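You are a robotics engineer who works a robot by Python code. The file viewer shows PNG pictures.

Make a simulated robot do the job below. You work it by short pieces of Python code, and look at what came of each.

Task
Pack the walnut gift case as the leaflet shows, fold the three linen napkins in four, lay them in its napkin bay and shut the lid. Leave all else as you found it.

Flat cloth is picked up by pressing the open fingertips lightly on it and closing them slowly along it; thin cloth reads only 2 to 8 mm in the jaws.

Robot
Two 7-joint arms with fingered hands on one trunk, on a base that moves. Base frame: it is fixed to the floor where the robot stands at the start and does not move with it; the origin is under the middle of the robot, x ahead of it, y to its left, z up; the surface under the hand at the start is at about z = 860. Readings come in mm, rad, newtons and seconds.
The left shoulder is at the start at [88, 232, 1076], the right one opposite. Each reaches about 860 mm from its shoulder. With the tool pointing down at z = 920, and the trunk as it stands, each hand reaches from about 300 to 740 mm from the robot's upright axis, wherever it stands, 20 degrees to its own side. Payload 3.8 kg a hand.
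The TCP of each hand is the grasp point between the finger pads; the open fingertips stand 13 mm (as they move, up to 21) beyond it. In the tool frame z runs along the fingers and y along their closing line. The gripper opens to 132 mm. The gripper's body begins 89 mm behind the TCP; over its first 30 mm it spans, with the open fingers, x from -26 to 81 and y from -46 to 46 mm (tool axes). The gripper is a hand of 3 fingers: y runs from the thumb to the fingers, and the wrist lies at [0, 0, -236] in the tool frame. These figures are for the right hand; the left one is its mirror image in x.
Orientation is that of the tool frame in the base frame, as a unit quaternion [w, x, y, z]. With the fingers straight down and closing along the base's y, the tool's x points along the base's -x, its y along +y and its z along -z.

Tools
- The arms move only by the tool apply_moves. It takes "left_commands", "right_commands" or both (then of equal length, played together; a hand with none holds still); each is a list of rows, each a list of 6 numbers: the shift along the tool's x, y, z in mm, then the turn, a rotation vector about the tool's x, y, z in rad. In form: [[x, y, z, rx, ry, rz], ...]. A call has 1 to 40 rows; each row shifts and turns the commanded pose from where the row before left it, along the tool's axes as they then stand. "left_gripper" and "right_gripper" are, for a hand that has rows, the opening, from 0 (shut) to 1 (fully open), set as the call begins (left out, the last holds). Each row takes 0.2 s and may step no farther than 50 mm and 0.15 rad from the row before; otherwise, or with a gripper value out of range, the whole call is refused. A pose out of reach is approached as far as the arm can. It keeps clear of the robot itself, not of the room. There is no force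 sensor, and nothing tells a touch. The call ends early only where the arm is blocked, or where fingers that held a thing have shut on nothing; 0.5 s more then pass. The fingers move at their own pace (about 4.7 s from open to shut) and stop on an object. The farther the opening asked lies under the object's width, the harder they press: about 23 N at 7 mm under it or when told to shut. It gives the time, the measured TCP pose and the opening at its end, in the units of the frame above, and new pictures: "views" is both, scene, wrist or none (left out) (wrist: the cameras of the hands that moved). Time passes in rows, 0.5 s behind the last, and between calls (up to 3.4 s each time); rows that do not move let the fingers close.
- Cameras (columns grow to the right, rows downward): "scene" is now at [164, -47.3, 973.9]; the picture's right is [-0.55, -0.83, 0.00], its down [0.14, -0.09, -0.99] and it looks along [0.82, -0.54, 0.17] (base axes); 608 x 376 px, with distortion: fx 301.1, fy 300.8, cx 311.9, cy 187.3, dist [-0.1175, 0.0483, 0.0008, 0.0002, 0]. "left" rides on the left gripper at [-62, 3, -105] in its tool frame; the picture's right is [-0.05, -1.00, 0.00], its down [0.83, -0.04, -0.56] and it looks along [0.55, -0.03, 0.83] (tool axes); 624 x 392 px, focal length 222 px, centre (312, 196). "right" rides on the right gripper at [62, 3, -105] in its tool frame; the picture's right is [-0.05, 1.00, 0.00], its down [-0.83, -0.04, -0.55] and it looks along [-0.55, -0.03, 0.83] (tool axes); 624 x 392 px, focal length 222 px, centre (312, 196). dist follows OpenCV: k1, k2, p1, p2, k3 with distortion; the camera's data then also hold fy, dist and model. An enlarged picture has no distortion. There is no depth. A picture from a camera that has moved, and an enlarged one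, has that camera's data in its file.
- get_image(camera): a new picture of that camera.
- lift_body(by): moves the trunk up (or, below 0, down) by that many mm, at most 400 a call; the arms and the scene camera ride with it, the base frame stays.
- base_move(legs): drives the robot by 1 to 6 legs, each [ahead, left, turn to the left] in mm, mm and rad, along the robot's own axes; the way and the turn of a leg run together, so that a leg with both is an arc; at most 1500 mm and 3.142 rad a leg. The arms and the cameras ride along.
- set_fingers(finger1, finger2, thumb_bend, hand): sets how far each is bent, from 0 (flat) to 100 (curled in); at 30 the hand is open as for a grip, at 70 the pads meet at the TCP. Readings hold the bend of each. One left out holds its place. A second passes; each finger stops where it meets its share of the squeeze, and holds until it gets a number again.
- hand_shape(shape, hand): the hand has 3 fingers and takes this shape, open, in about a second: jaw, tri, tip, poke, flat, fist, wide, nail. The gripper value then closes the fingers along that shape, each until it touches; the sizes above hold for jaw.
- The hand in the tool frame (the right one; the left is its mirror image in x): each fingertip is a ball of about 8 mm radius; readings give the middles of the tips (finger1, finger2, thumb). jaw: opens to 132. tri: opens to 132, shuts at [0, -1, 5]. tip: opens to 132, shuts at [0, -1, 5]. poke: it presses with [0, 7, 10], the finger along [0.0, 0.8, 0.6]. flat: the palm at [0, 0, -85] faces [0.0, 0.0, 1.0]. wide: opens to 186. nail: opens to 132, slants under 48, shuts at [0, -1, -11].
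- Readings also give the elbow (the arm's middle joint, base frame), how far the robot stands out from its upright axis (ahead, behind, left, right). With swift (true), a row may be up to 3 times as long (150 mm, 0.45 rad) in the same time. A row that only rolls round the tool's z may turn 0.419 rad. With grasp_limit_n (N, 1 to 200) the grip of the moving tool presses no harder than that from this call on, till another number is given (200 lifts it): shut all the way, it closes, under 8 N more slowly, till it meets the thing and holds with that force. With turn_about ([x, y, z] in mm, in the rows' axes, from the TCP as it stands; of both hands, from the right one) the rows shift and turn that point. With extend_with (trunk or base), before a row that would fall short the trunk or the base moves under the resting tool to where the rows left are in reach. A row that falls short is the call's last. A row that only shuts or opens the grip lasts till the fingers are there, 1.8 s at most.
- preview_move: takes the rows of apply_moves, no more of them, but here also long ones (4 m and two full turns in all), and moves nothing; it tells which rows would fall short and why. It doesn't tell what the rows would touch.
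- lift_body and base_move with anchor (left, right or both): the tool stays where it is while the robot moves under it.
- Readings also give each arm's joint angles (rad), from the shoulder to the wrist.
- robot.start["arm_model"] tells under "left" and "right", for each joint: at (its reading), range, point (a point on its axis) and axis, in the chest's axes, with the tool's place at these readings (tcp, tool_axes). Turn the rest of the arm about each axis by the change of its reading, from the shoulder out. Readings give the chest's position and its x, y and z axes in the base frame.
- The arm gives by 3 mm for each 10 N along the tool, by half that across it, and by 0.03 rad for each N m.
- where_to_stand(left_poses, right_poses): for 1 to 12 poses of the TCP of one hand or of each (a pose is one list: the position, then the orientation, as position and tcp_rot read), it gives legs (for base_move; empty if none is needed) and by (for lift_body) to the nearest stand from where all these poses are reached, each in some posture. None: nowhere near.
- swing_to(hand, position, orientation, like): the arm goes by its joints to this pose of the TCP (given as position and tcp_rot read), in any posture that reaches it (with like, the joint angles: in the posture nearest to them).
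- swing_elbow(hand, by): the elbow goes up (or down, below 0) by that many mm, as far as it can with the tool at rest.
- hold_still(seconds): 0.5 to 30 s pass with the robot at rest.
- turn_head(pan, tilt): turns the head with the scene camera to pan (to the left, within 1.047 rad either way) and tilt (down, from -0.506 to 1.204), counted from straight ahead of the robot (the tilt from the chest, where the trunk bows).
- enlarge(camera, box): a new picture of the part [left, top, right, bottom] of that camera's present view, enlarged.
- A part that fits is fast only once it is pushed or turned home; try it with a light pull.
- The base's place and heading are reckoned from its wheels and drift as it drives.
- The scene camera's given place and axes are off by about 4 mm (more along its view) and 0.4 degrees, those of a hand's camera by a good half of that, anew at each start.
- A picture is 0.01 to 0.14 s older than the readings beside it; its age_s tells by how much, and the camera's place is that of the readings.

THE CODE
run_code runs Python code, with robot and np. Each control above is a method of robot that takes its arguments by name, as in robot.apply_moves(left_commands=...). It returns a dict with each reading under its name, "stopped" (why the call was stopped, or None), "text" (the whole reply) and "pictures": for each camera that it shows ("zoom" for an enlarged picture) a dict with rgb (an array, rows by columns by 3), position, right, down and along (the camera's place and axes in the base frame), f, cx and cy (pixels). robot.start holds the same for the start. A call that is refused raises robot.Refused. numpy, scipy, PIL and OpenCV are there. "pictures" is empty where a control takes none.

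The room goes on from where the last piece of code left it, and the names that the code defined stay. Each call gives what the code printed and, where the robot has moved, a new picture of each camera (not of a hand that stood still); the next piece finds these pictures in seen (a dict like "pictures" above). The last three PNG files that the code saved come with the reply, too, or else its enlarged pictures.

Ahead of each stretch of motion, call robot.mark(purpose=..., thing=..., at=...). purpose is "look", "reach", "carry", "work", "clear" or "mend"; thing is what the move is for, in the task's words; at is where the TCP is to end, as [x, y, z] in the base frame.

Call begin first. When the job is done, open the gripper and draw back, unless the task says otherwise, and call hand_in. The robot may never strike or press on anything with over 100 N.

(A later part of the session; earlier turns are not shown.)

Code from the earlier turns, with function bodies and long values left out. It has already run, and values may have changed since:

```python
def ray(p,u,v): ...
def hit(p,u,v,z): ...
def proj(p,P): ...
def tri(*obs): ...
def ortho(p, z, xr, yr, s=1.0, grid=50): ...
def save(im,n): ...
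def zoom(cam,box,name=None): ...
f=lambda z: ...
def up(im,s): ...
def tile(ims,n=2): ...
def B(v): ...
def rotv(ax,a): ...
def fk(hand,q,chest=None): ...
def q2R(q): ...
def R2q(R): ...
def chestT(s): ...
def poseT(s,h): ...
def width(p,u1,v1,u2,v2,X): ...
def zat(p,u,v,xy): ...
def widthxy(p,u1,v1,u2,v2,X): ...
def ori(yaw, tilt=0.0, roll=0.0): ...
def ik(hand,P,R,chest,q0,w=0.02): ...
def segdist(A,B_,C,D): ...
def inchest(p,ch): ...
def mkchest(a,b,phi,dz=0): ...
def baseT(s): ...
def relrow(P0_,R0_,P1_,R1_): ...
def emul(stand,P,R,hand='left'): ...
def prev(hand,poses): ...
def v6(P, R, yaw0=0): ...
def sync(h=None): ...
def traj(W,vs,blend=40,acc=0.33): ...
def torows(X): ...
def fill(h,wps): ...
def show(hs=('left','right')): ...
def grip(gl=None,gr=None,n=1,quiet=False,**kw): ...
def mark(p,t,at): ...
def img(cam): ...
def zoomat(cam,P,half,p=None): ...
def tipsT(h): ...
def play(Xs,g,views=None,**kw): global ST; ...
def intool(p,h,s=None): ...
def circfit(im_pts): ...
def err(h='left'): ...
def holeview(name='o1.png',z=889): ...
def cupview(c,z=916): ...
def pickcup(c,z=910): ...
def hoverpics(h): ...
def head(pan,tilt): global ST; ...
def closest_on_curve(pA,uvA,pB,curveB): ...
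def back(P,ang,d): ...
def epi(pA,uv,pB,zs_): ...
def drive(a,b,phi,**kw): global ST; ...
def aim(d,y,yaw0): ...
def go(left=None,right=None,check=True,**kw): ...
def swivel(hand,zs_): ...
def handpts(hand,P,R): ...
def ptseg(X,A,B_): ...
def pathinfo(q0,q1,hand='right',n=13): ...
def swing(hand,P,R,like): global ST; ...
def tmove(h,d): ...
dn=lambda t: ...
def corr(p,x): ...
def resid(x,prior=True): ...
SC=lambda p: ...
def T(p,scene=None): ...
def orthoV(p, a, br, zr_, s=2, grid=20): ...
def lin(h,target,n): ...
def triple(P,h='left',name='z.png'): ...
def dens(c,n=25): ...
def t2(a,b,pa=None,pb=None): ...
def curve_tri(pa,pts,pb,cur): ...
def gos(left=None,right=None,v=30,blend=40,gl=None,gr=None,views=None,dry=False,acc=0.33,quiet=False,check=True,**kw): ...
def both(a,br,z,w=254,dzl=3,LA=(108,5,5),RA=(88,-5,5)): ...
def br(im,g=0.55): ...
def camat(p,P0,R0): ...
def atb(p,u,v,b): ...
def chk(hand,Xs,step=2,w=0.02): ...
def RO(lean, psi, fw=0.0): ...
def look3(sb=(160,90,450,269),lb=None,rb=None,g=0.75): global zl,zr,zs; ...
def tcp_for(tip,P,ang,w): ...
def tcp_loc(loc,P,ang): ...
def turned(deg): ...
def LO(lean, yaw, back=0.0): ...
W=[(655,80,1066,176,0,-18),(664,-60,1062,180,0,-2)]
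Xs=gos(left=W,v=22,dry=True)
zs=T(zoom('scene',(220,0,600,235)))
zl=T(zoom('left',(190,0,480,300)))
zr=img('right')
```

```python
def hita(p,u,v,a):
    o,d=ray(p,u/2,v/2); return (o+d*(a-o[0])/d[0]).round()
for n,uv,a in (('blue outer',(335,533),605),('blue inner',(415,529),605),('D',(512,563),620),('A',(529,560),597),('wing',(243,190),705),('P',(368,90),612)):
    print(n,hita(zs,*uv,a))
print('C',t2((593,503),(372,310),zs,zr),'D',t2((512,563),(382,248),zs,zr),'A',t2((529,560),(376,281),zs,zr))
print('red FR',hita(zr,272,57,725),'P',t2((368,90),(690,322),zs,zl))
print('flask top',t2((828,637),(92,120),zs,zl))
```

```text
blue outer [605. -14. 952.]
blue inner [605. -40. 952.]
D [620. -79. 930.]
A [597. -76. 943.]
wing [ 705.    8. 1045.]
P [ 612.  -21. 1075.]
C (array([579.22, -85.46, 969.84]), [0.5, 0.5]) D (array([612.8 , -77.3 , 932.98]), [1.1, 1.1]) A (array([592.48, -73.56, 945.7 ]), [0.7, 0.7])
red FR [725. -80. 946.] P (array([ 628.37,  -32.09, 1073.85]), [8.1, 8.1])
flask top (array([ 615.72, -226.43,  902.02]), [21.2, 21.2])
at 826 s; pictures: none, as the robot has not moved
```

```python
mark('carry','red and blue napkins',(667,-182,1036))
W=[(666,-150,1056,180,0,-20),(667,-182,1036,180,0,-27)]
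Xs=gos(left=W,v=[22,14,14],dry=True); chk('left',Xs['left'],4)
gos(left=W,v=[22,14,14])
def look4(sb=(260,0,608,215),lb=(190,0,480,300),rb=(40,0,330,182)):
    global zs,zl,zr
    zs=T(zoom('scene',sb)); zl=T(zoom('left',lb)) if lb else img('left'); zr=T(zoom('right',rb)) if rb else img('right')
    save(br(up(zs['rgb'],2),0.6),'s.png'); save(br(up(zl['rgb'],2),0.7),'l.png'); save(br(up(zr['rgb'],2),0.7),'r.png')
look4()
```

```text
8 rows: every row is in reach
left 
[ 664.  -60. 1062.  180.    0.   -2.] [ 1.92  0.44 -1.35  1.05  1.81 -1.6  -0.4 ] 0.0 elbow [ 522.  210. 1272.] leaf 268
[ 666. -129. 1057.  180.    0.  -16.] [ 1.87  0.38 -1.28  1.    1.82 -1.41 -0.41] 0.0 elbow [ 523.  196. 1252.] leaf 228
[ 667. -182. 1036.  180.    0.  -27.] [ 1.79  0.32 -1.23  0.97  1.8  -1.22 -0.43] 0.0 elbow [ 524.  187. 1223.] leaf 209
[ 667. -182. 1036.  180.    0.  -27.] [ 1.79  0.32 -1.23  0.97  1.8  -1.22 -0.43] 0.0 elbow [ 524.  187. 1223.] leaf 209
left at [ 666.8 -181.8 1036.   180.    -0.2  -26.9] err [-0.2  0.2 -0.  -0.  -0.2  0.1] w 0.0 q [ 1.8   0.32 -1.24  0.97  1.8  -1.22 -0.43] elbow [ 525.  186. 1223.] tips [[-11.5, 6.8, 5.7], [12.2, 8.4, 7.1], [-0.4, -10.2, 4.9]]
t 828.7 stopped None chest [ 138.   51. 1179.]
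at 830 s; pictures: scene, left, s.png, l.png, r.png
```

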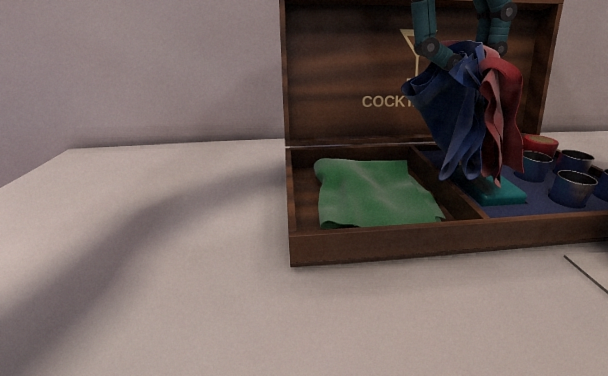

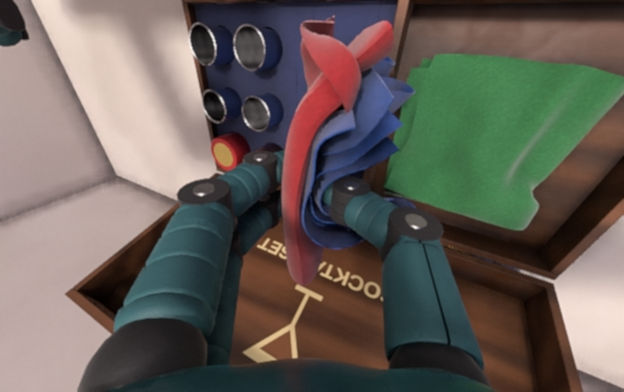

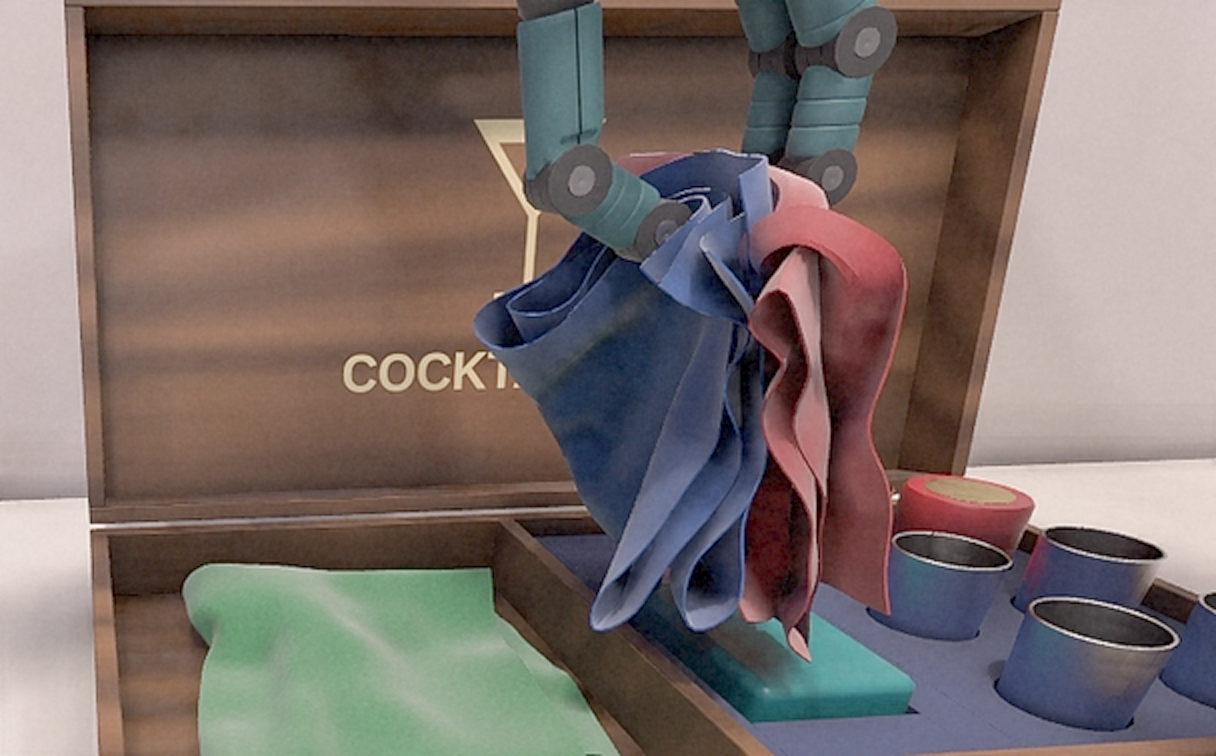

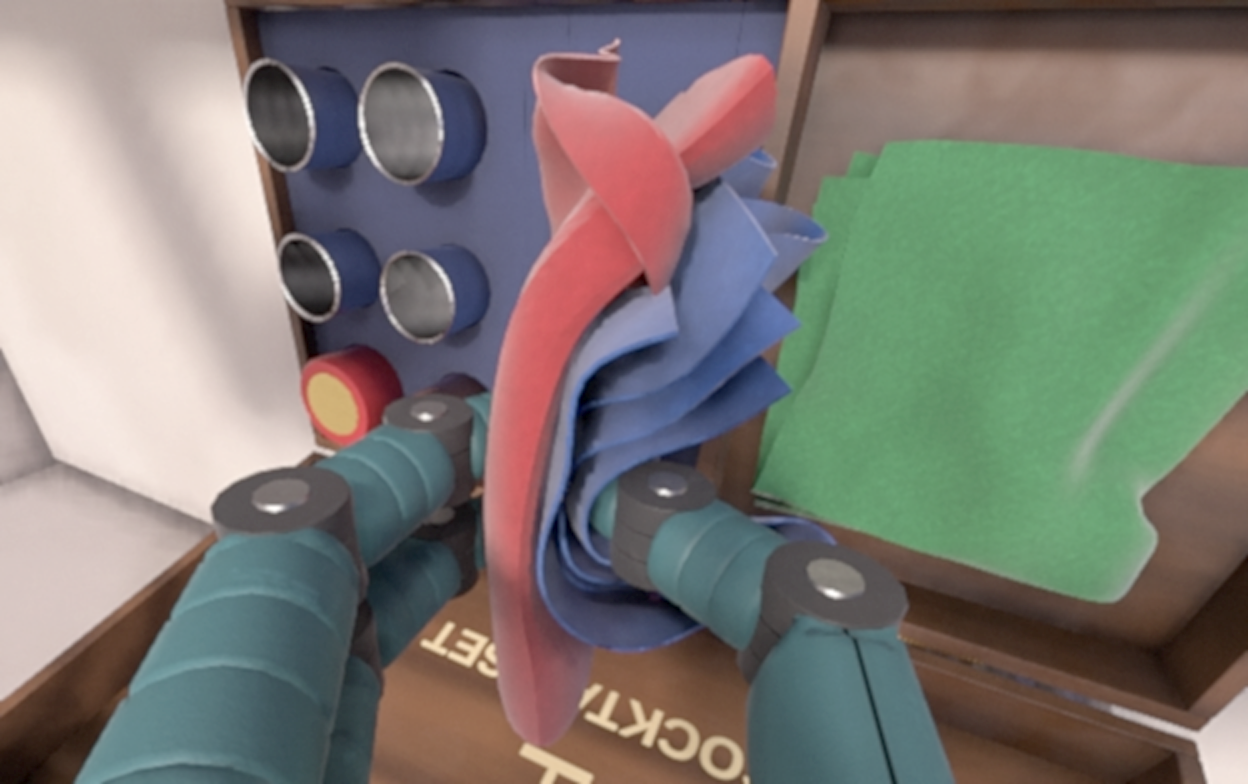

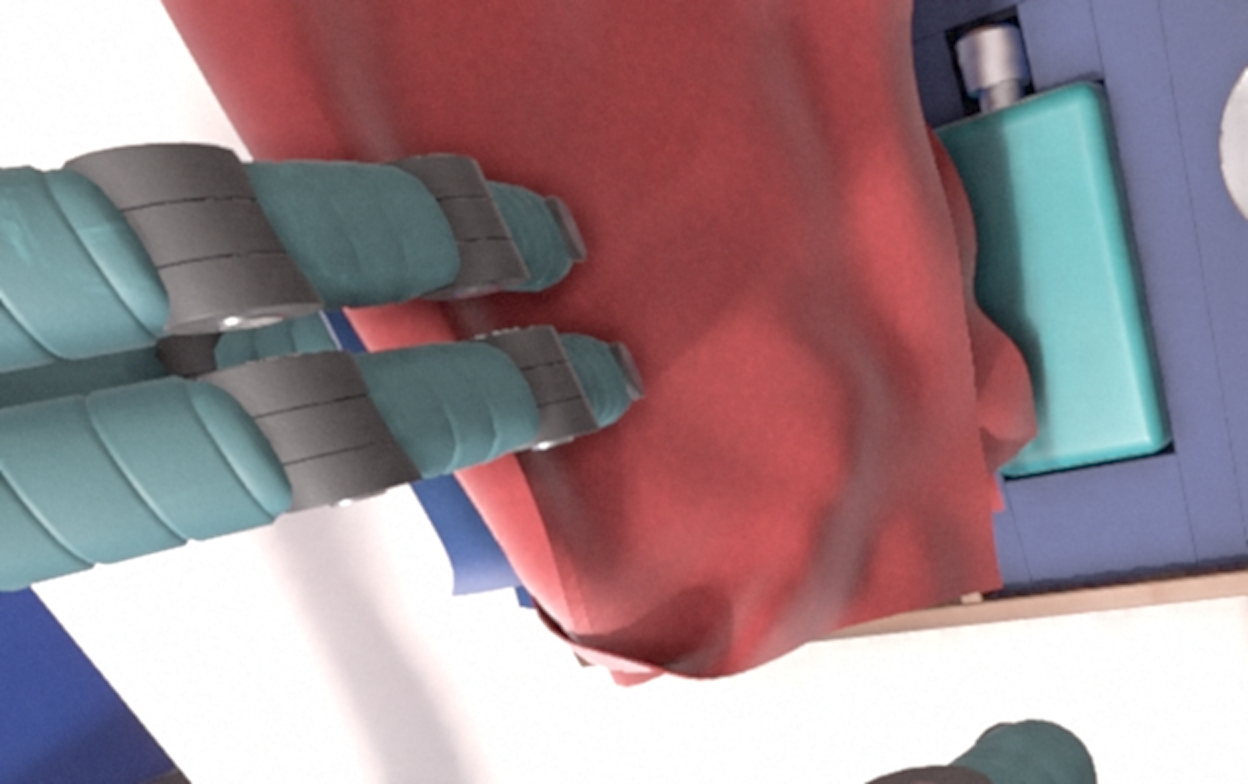

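```python
print('outer',t2((603,630),(826,238),zs,zl)); print('inner',t2((705,630),(765,152),zs,zl)); print('wing',t2((476,332),(833,537),zs,zl))
print('near corners',t2((642,266),(790,392),zs,zl),t2((702,238),(800,324),zs,zl))
print('D',t2((808,661),(990,470),zs,zr),'C',t2((889,613),(1000,586),zs,zr))
print(hita(zs,640,620,735),hita(zs,580,490,735))
```

```text
outer (array([ 631.25, -150.54,  913.57]), [0.8, 0.8])
inner (array([ 609.65, -172.77,  923.4 ]), [1.1, 1.1])
wing (array([ 687.12, -119.19, 1001.57]), [6.9, 6.9])
near corners (array([ 640.78, -141.82, 1030.91]), [0.0, 0.0]) (array([ 625.65, -145.29, 1040.36]), [3.3, 3.3])
D (array([ 607.49, -204.27,  913.77]), [4.0, 4.0]) C (array([ 582.58, -208.52,  940.6 ]), [0.6, 0.6])
[ 735. -230.  862.] [ 735. -188.  927.]
at 830 s; pictures: none, as the robot has not moved
```

```python
am=robot.start['arm_model']['left']
print([ (j['range']) for j in am['joints']] if 'joints' in am else am)
W=[(664,-125,1062,200,0,-15),(662,-85,1068,270,0,0),(670,-120,1062,340,0,14),(676,-165,1048,360,0,27),(676,-160,1005,360,0,30),(676,-110,965,360,0,33),(676,-35,918,360,0,42)]
Xs=gos(left=W,v=34,dry=True); chk('left',Xs['left'],3)
```

```text
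{'at': [2.6447, 0.721, -1.45665, 1.32802, -0.98279, 1.76907, -0.34592], 'range': [[-1.15192, 2.96706], [-0.40143, 2.56563], [-2.56563, 2.56563], [0.03491, 2.51327], [-2.86234, 2.86234], [-2.00713, 2.00713], [-3.00197, 3.00197]], 'point': [[20.0, 173.9, 0.0], [29.7, 231.6, 36.6], [71.8, 246.4, 122.4], [172.8, 251.8, 326.4], [203.2, 175.4, 382.8], [242.7, -11.2, 450.5], [268.8, -11.4, 402.1]], 'axis': [[0.0, -0.9553, -0.2955], [-0.8791, -0.1409, 0.4554], [-0.4351, -0.1533, -0.8872], [0.8955, 0.0285, -0.4441], [-0.1953, 0.922, -0.3345], [0.8294, 0.3372, 0.4453], [-0.4747, 0.0051, 0.8802]], 'slides': [False, False, False, False, False, False, False], 'tcp': [354.9, -12.4, 242.5], 'tool_axes': [[-0.8802, 0.0019, -0.4747], [0.0041, 1.0, -0.0036], [0.4747, -0.0051, -0.8802]]}
37 rows: every row is in reach
left 
[ 667. -182. 1036.  540.    0.  -27.] [ 1.8   0.33 -1.24  0.98  1.8  -1.21 -0.43] 0.0 elbow [ 525.  187. 1223.] leaf 209
[ 666. -157. 1047.  189.   -1.  -22.] [ 1.85  0.38 -1.28  1.06  1.78 -1.26 -0.2 ] 0.0 elbow [ 526.  200. 1243.] leaf 215
[ 664. -123. 1062.  204.   -1.  -14.] [ 1.92  0.42 -1.34  1.11  1.78 -1.37  0.11] 0.0 elbow [ 522.  205. 1269.] leaf 227
[ 663. -111. 1064.  224.   -4.  -10.] [ 1.95  0.41 -1.38  1.08  1.81 -1.42  0.43] 0.0 elbow [ 519.  200. 1276.] leaf 233
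[ 663. -101. 1066.  243.   -4.   -6.] [ 1.98  0.39 -1.41  1.03  1.85 -1.49  0.73] 0.0 elbow [ 515.  191. 1282.] leaf 238
[ 662.  -90. 1067.  262.   -2.   -1.] [ 2.01  0.35 -1.45  0.94  1.89 -1.56  1.01] 0.0 elbow [ 511.  178. 1285.] leaf 244
[ 663.  -91. 1067.  282.   -1.    2.] [ 2.01  0.31 -1.46  0.83  1.95 -1.6   1.29] 0.0 elbow [ 508.  166. 1281.] leaf 246
[ 666. -101. 1065.  301.   -3.    7.] [ 1.99  0.3  -1.45  0.78  2.   -1.57  1.58] 0.0 elbow [ 508.  164. 1276.] leaf 244
[ 668. -111. 1064.  321.   -2.   11.] [ 1.98  0.31 -1.46  0.78  2.04 -1.52  1.91] 0.0 elbow [ 510.  167. 1273.] leaf 241
[ 670. -124. 1061.  341.   -0.   15.] [ 1.97  0.34 -1.47  0.83  2.08 -1.42  2.26] 0.0 elbow [ 514.  177. 1272.] leaf 235
[ 675. -160. 1048.  358.   -0.   26.] [ 1.92  0.39 -1.46  0.98  2.07 -1.15  2.6 ] 0.0 elbow [ 522.  198. 1261.] leaf 224
[ 676. -115.  970.  360.    0.   33.] [ 1.73  0.58 -1.5   1.28  1.98 -0.87  2.64] 0.0 elbow [ 538.  274. 1216.] leaf 278
[676. -41. 922. 360.   0.  41.] [ 1.51  0.81 -1.44  1.48  1.99 -0.71  2.46] 0.0 elbow [ 527.  364. 1171.] leaf 351
[676. -35. 918. 360.   0.  42.] [ 1.48  0.82 -1.43  1.49  2.   -0.7   2.43] 0.0 elbow [ 524.  371. 1166.] leaf 357
at 834 s; pictures: scene
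```

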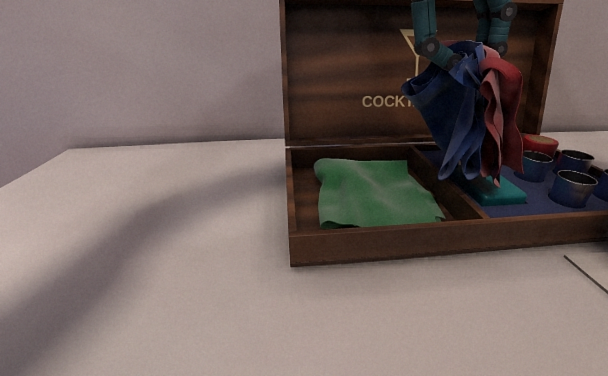

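```python
mark('carry','red and blue napkins',(676,-160,1048))
W=[(664,-125,1062,200,0,-15),(662,-88,1066,270,0,0),(670,-120,1062,340,0,14),(676,-160,1048,360,0,27)]
gos(left=W,v=[30,42,42,24,24])
look4(lb=None)
```

```text
left at [ 674.9 -159.3 1048.1  360.1    0.1   26.9] err [-1.1  0.7  0.1  0.1  0.1 -0.1] w 0.0 q [ 1.92  0.42 -1.48  1.03  2.07 -1.1   2.65] elbow [ 524.  206. 1264.] tips [[-11.9, 7.4, 5.7], [11.6, 6.8, 5.9], [-0.4, -10.2, 4.9]]
t 840.3 stopped None chest [ 138.   51. 1179.]
at 841 s; pictures: scene, left, s.png, l.png, r.png
```

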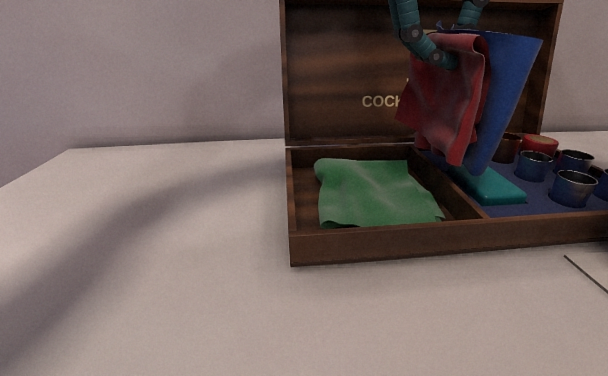

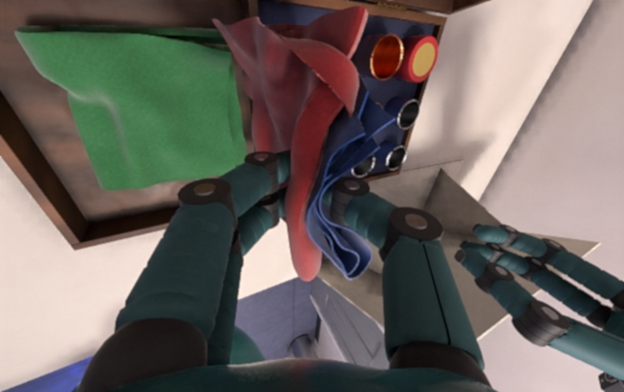

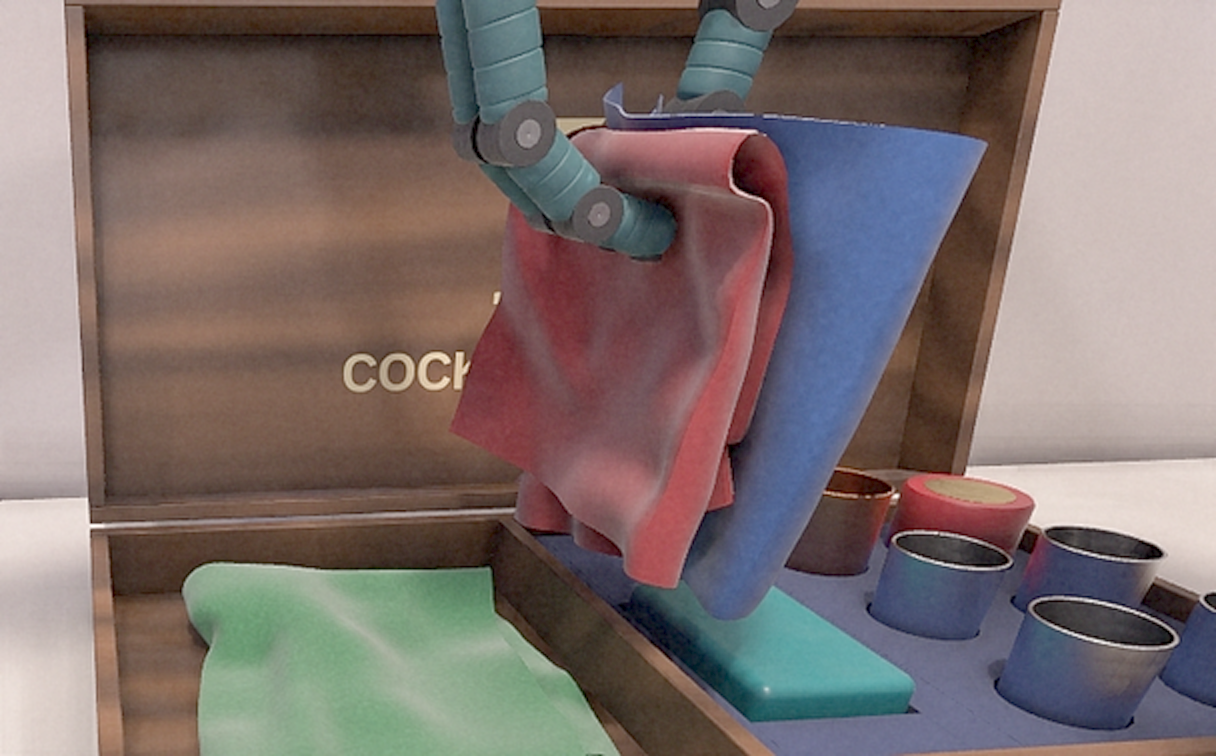

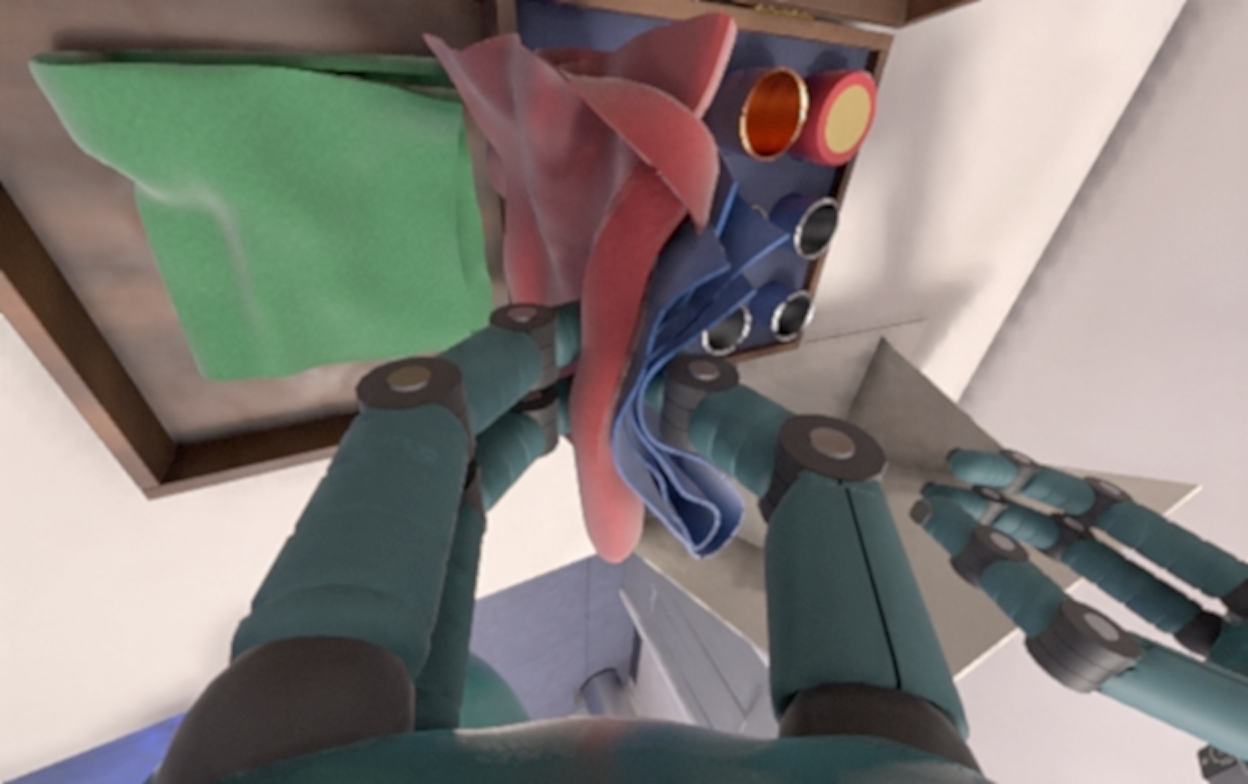

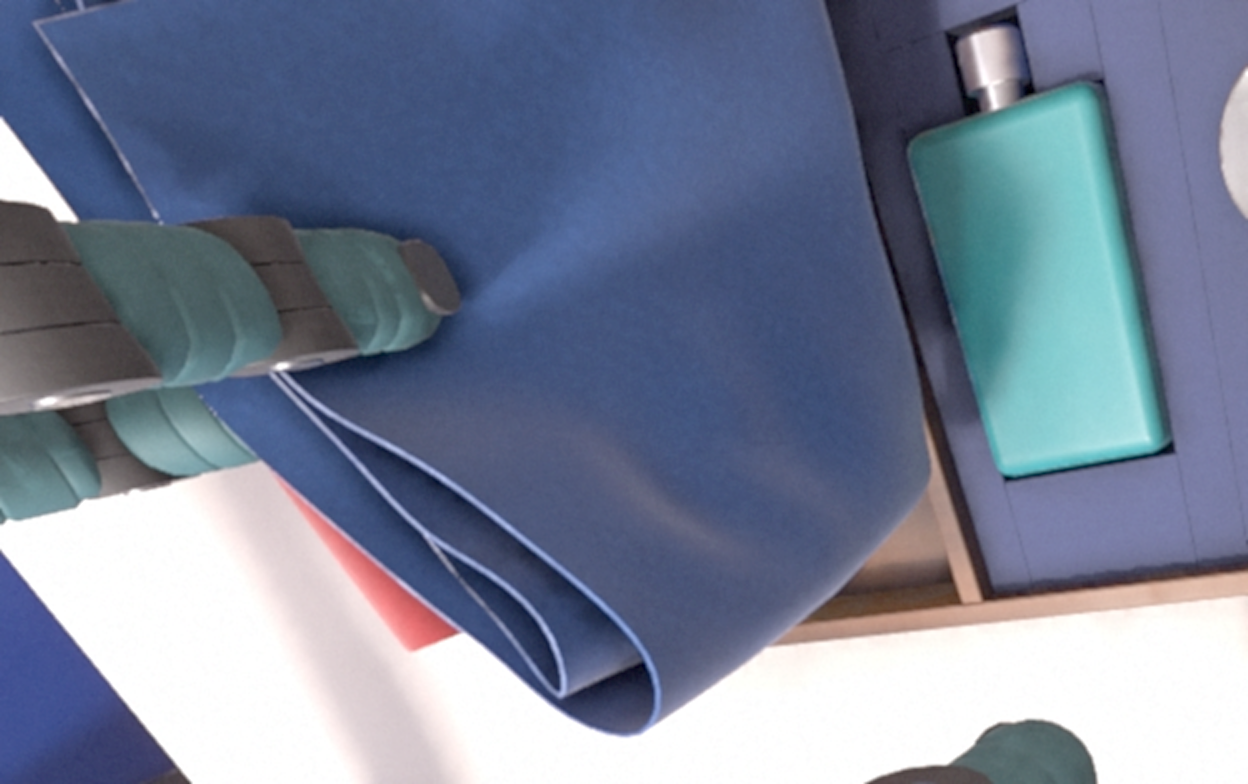

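```python
print('C',t2((451,432),(425,35),zs,zl))
print('blue spine tail',t2((735,620),(930,480),zs,zr))
print('blue wing',t2((987,143),(640,735),zs,zr), t2((987,143),(715,556),zs,zl))
print('red centre',t2((755,132),(617,562),zs,zl))
for n,uv,a in (('red FR',(655,586),620),('low2',(600,552),690),('D',(540,528),725),('L1L2 fold',(730,505),630)):
    print(n,hita(zs,*uv,a))
print(tipsT('left'))
```

```text
C (array([ 750.95, -132.26,  949.92]), [0.3, 0.3])
blue spine tail (array([ 612.69, -184.72,  923.77]), [1.4, 1.4])
blue wing (array([ 595.65, -198.41, 1063.51]), [0.3, 0.3]) (array([ 591.81, -195.14, 1063.1 ]), [0.4, 0.4])
red centre (array([ 616.61, -150.82, 1065.26]), [0.8, 0.8])
red FR [ 620. -157.  935.]
low2 [ 690. -177.  917.]
D [ 725. -168.  914.]
L1L2 fold [ 630. -183.  958.]
[[ 686.8  -155.21 1039.64]
 [ 663.3  -155.89 1039.79]
 [ 675.36 -170.57 1048.35]]
at 841 s; pictures: none, as the robot has not moved
```

```python
mark('carry','red and blue napkins',(676,-172,1003))
W=[(676,-206,1042,360,0,32),(676,-192,1018,360,0,33),(676,-172,1003,360,0,33)]
gos(left=W,v=[14,9,8,8],blend=10)
look4(lb=None)
```

```text
left at [ 675.3 -171.8 1003.4  359.9    0.1   32.9] err [-0.7  0.2  0.4 -0.1  0.1 -0.1] w 0.0 q [ 1.82  0.43 -1.49  1.09  2.05 -0.93  2.62] elbow [ 531.  218. 1232.] tips [[-11.9, 7.4, 5.7], [11.6, 6.8, 5.9], [-0.4, -10.2, 4.9]]
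t 844.4 stopped None chest [ 138.   51. 1179.]
at 845 s; pictures: scene, left, s.png, l.png, r.png
```

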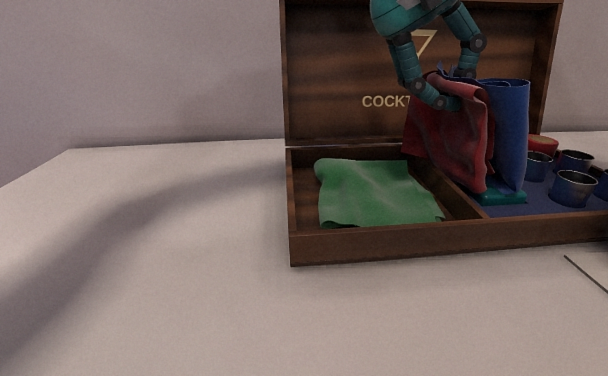

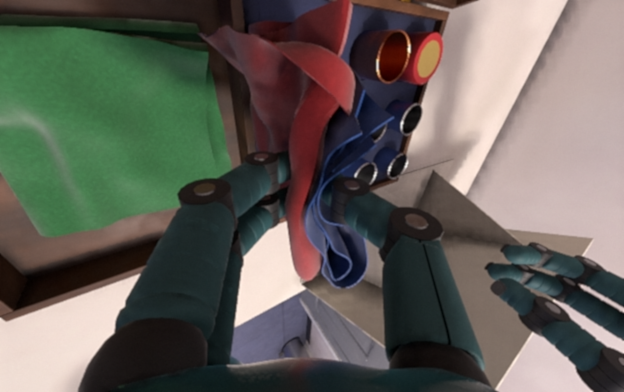

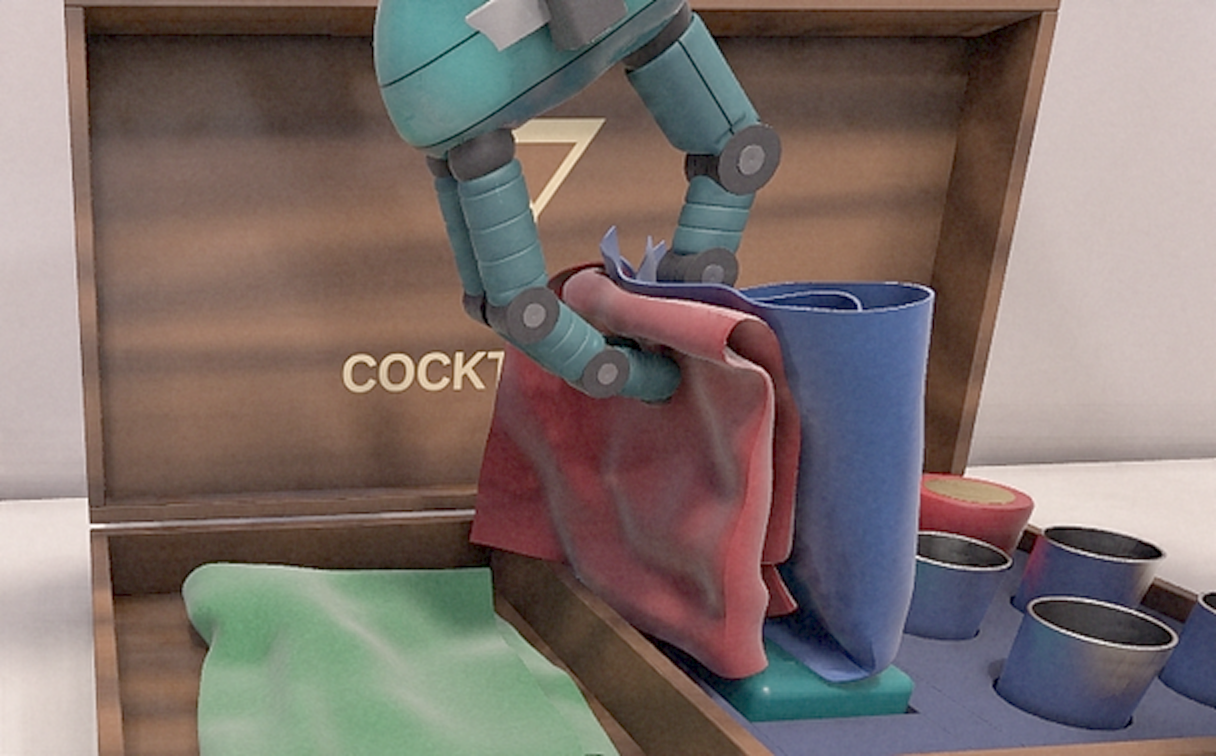

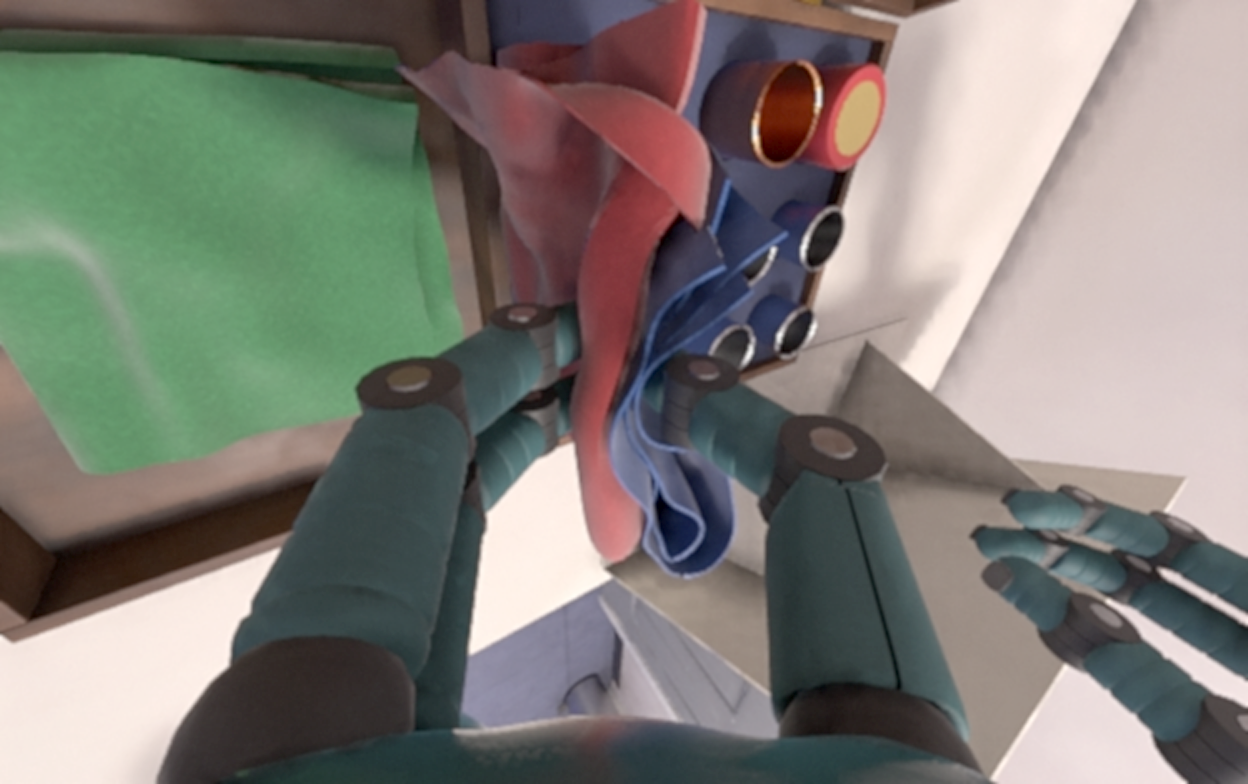

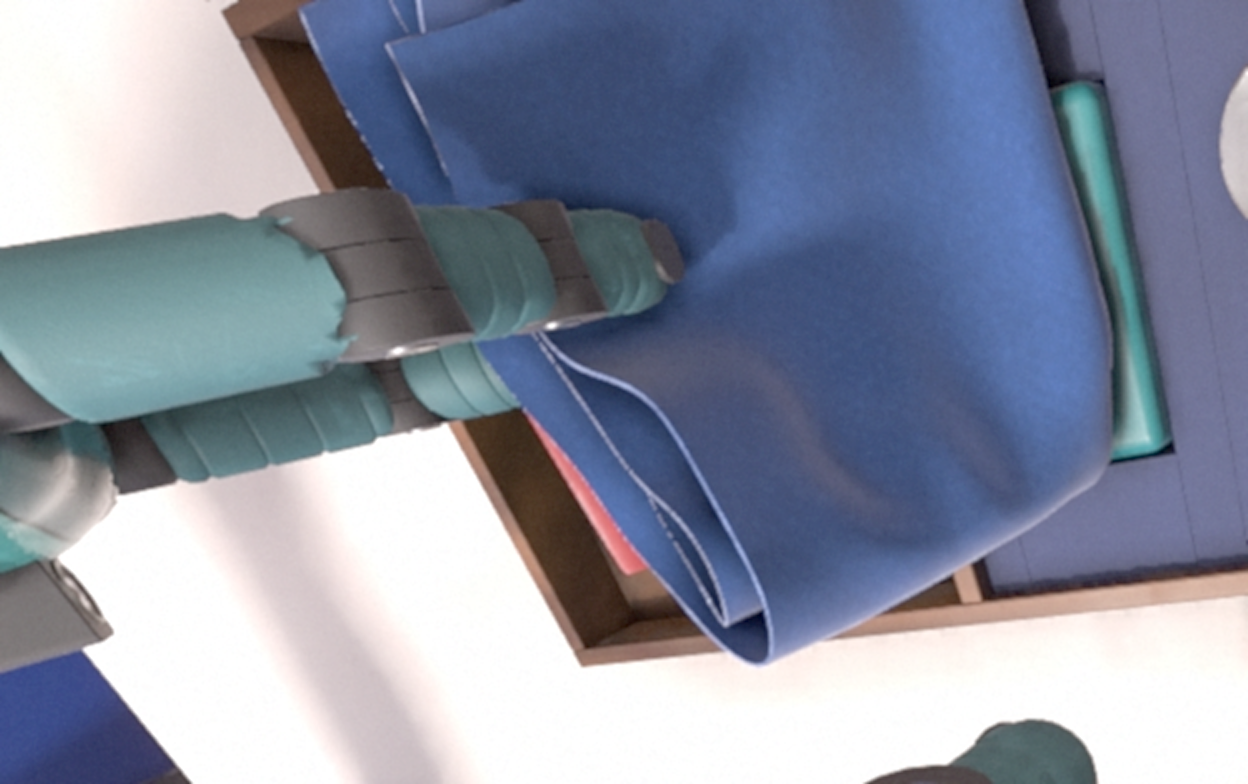

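```python
mark('carry','red and blue napkins',(676,-118,992))
W=[(676,-145,1003,360,0,35),(676,-118,994,360,0,37)]
gos(left=W,v=9,blend=10)
look4(lb=None)
```

```text
left at [ 675.2 -117.4  994.   360.1   -0.    37. ] err [-0.8  0.6 -0.   0.1 -0.  -0. ] w 0.0 q [ 1.73  0.63 -1.47  1.32  2.02 -0.84  2.62] elbow [ 537.  287. 1222.] tips [[-11.9, 7.4, 5.7], [11.6, 6.8, 5.9], [-0.4, -10.2, 4.9]]
t 847.8 stopped None chest [ 138.   51. 1179.]
at 849 s; pictures: scene, left, s.png, l.png, r.png
```

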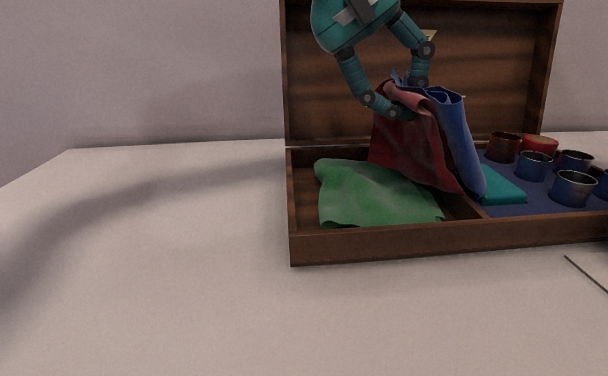

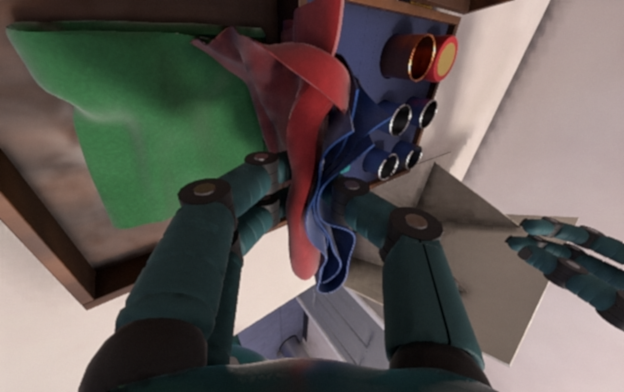

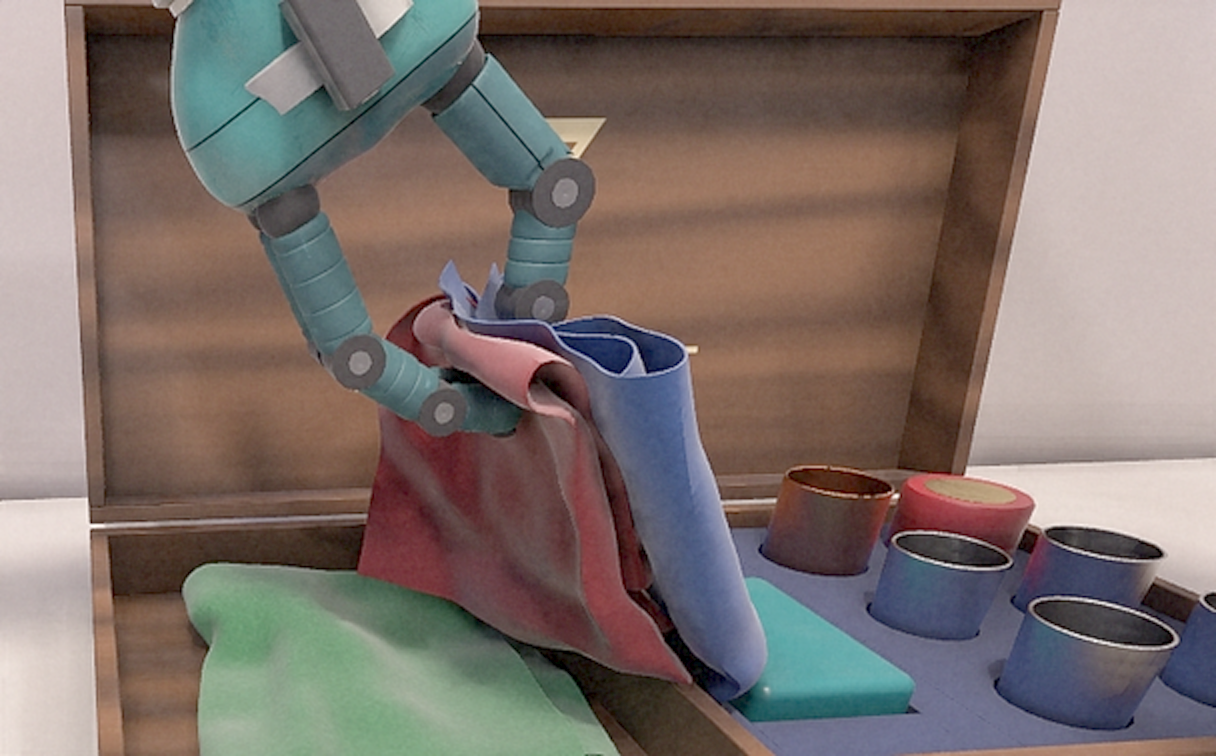

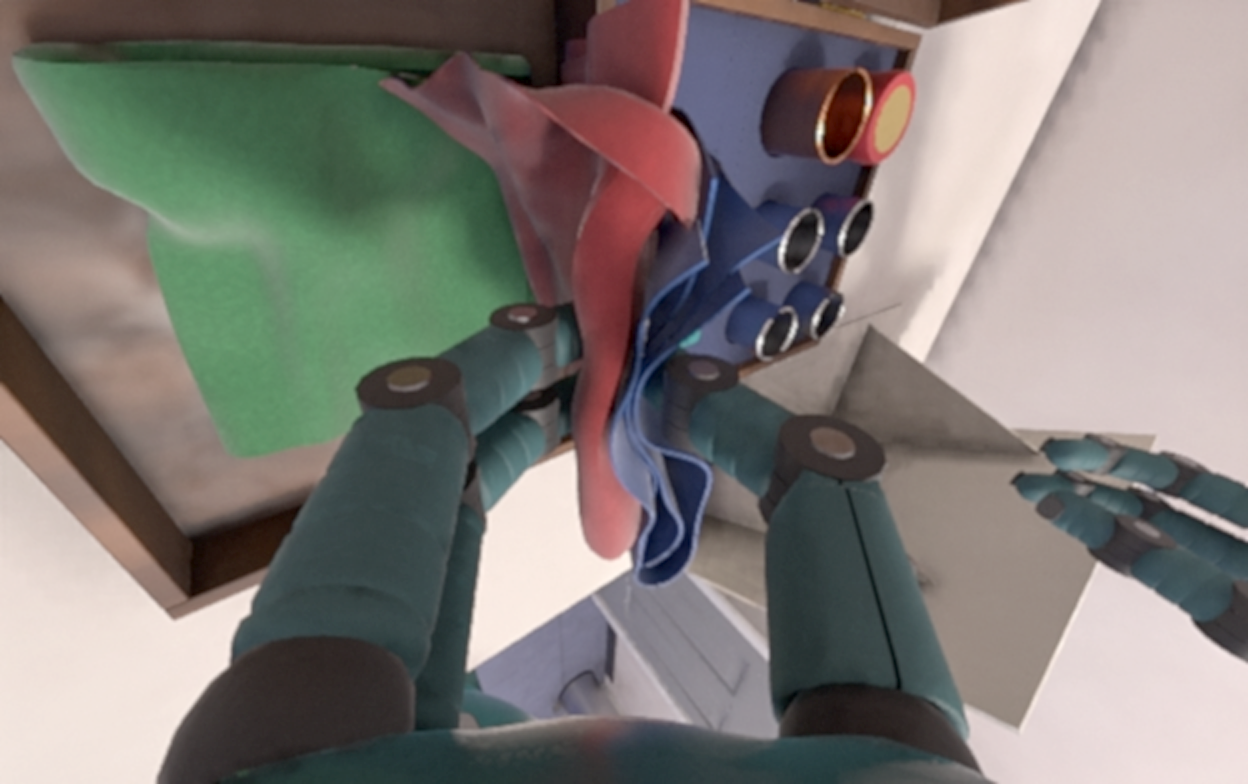

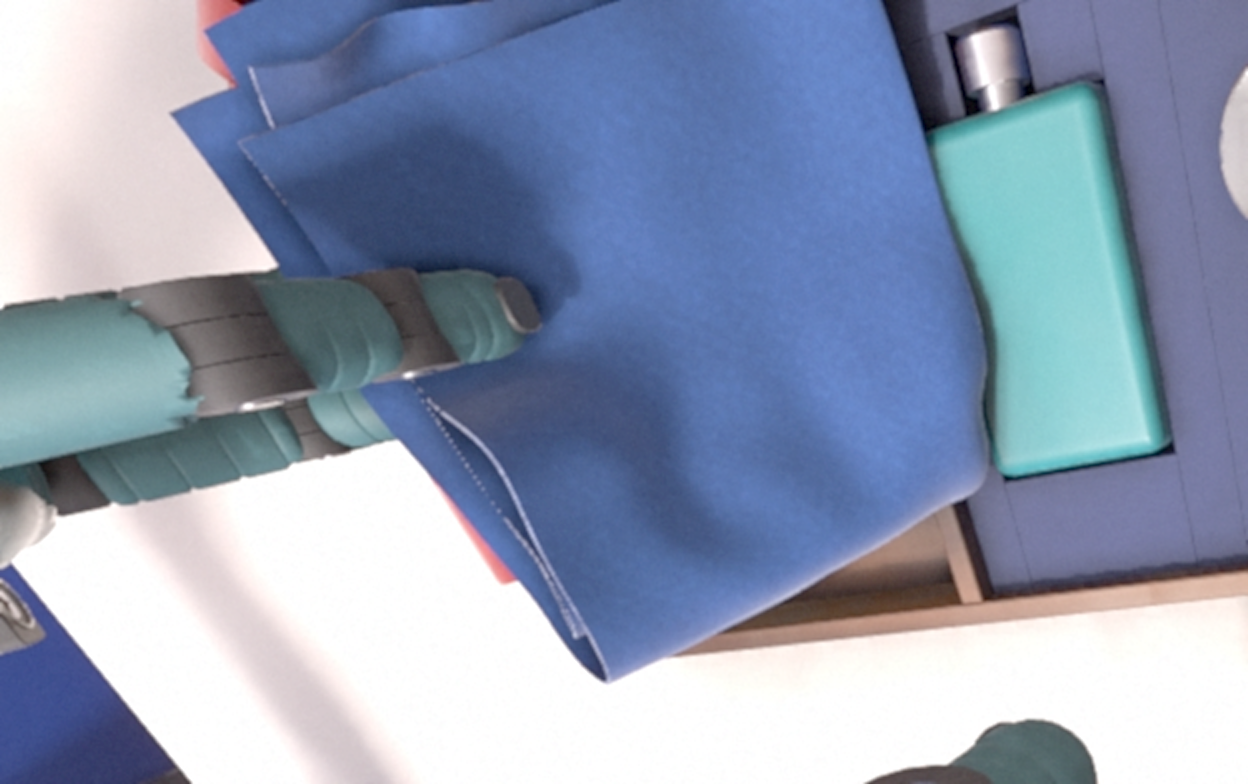

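```python
mark('mend','red and blue napkins',(676,-218,1038))
W=[(676,-122,1032,360,0,39),(676,-175,1050,360,0,43),(676,-218,1038,360,0,46)]
Xs=gos(left=W,v=[14,18,14,10],blend=20,dry=True); chk('left',Xs['left'],5)
gos(left=W,v=[14,18,14,10],blend=20)
look4(lb=None,rb=(100,0,390,182))
```

```text
10 rows: every row is in reach
left 
[ 676. -118.  994.  360.    0.   37.] [ 1.73  0.63 -1.47  1.32  2.02 -0.84  2.62] 0.0 elbow [ 538.  287. 1222.] leaf 268
[ 676. -154. 1043.  360.    0.   41.] [ 1.78  0.58 -1.41  1.25  2.07 -0.85  2.62] 0.0 elbow [ 536.  267. 1234.] leaf 230
[ 676. -218. 1038.  360.    0.   46.] [ 1.77  0.4  -1.37  1.07  2.08 -0.8   2.56] 0.0 elbow [ 532.  214. 1214.] leaf 208
[ 676. -218. 1038.  360.    0.   46.] [ 1.77  0.4  -1.37  1.07  2.08 -0.8   2.56] 0.0 elbow [ 532.  214. 1214.] leaf 208
left at [ 675.6 -217.5 1038.5  360.1    0.2   46.1] err [-0.4  0.5  0.5  0.1  0.2  0.1] w 0.0 q [ 1.77  0.4  -1.38  1.07  2.09 -0.8   2.57] elbow [ 532.  215. 1215.] tips [[-11.9, 7.4, 5.7], [11.6, 6.8, 5.9], [-0.4, -10.2, 4.9]]
t 852.2 stopped None chest [ 138.   51. 1179.]
at 853 s; pictures: scene, left, s.png, l.png, r.png
```

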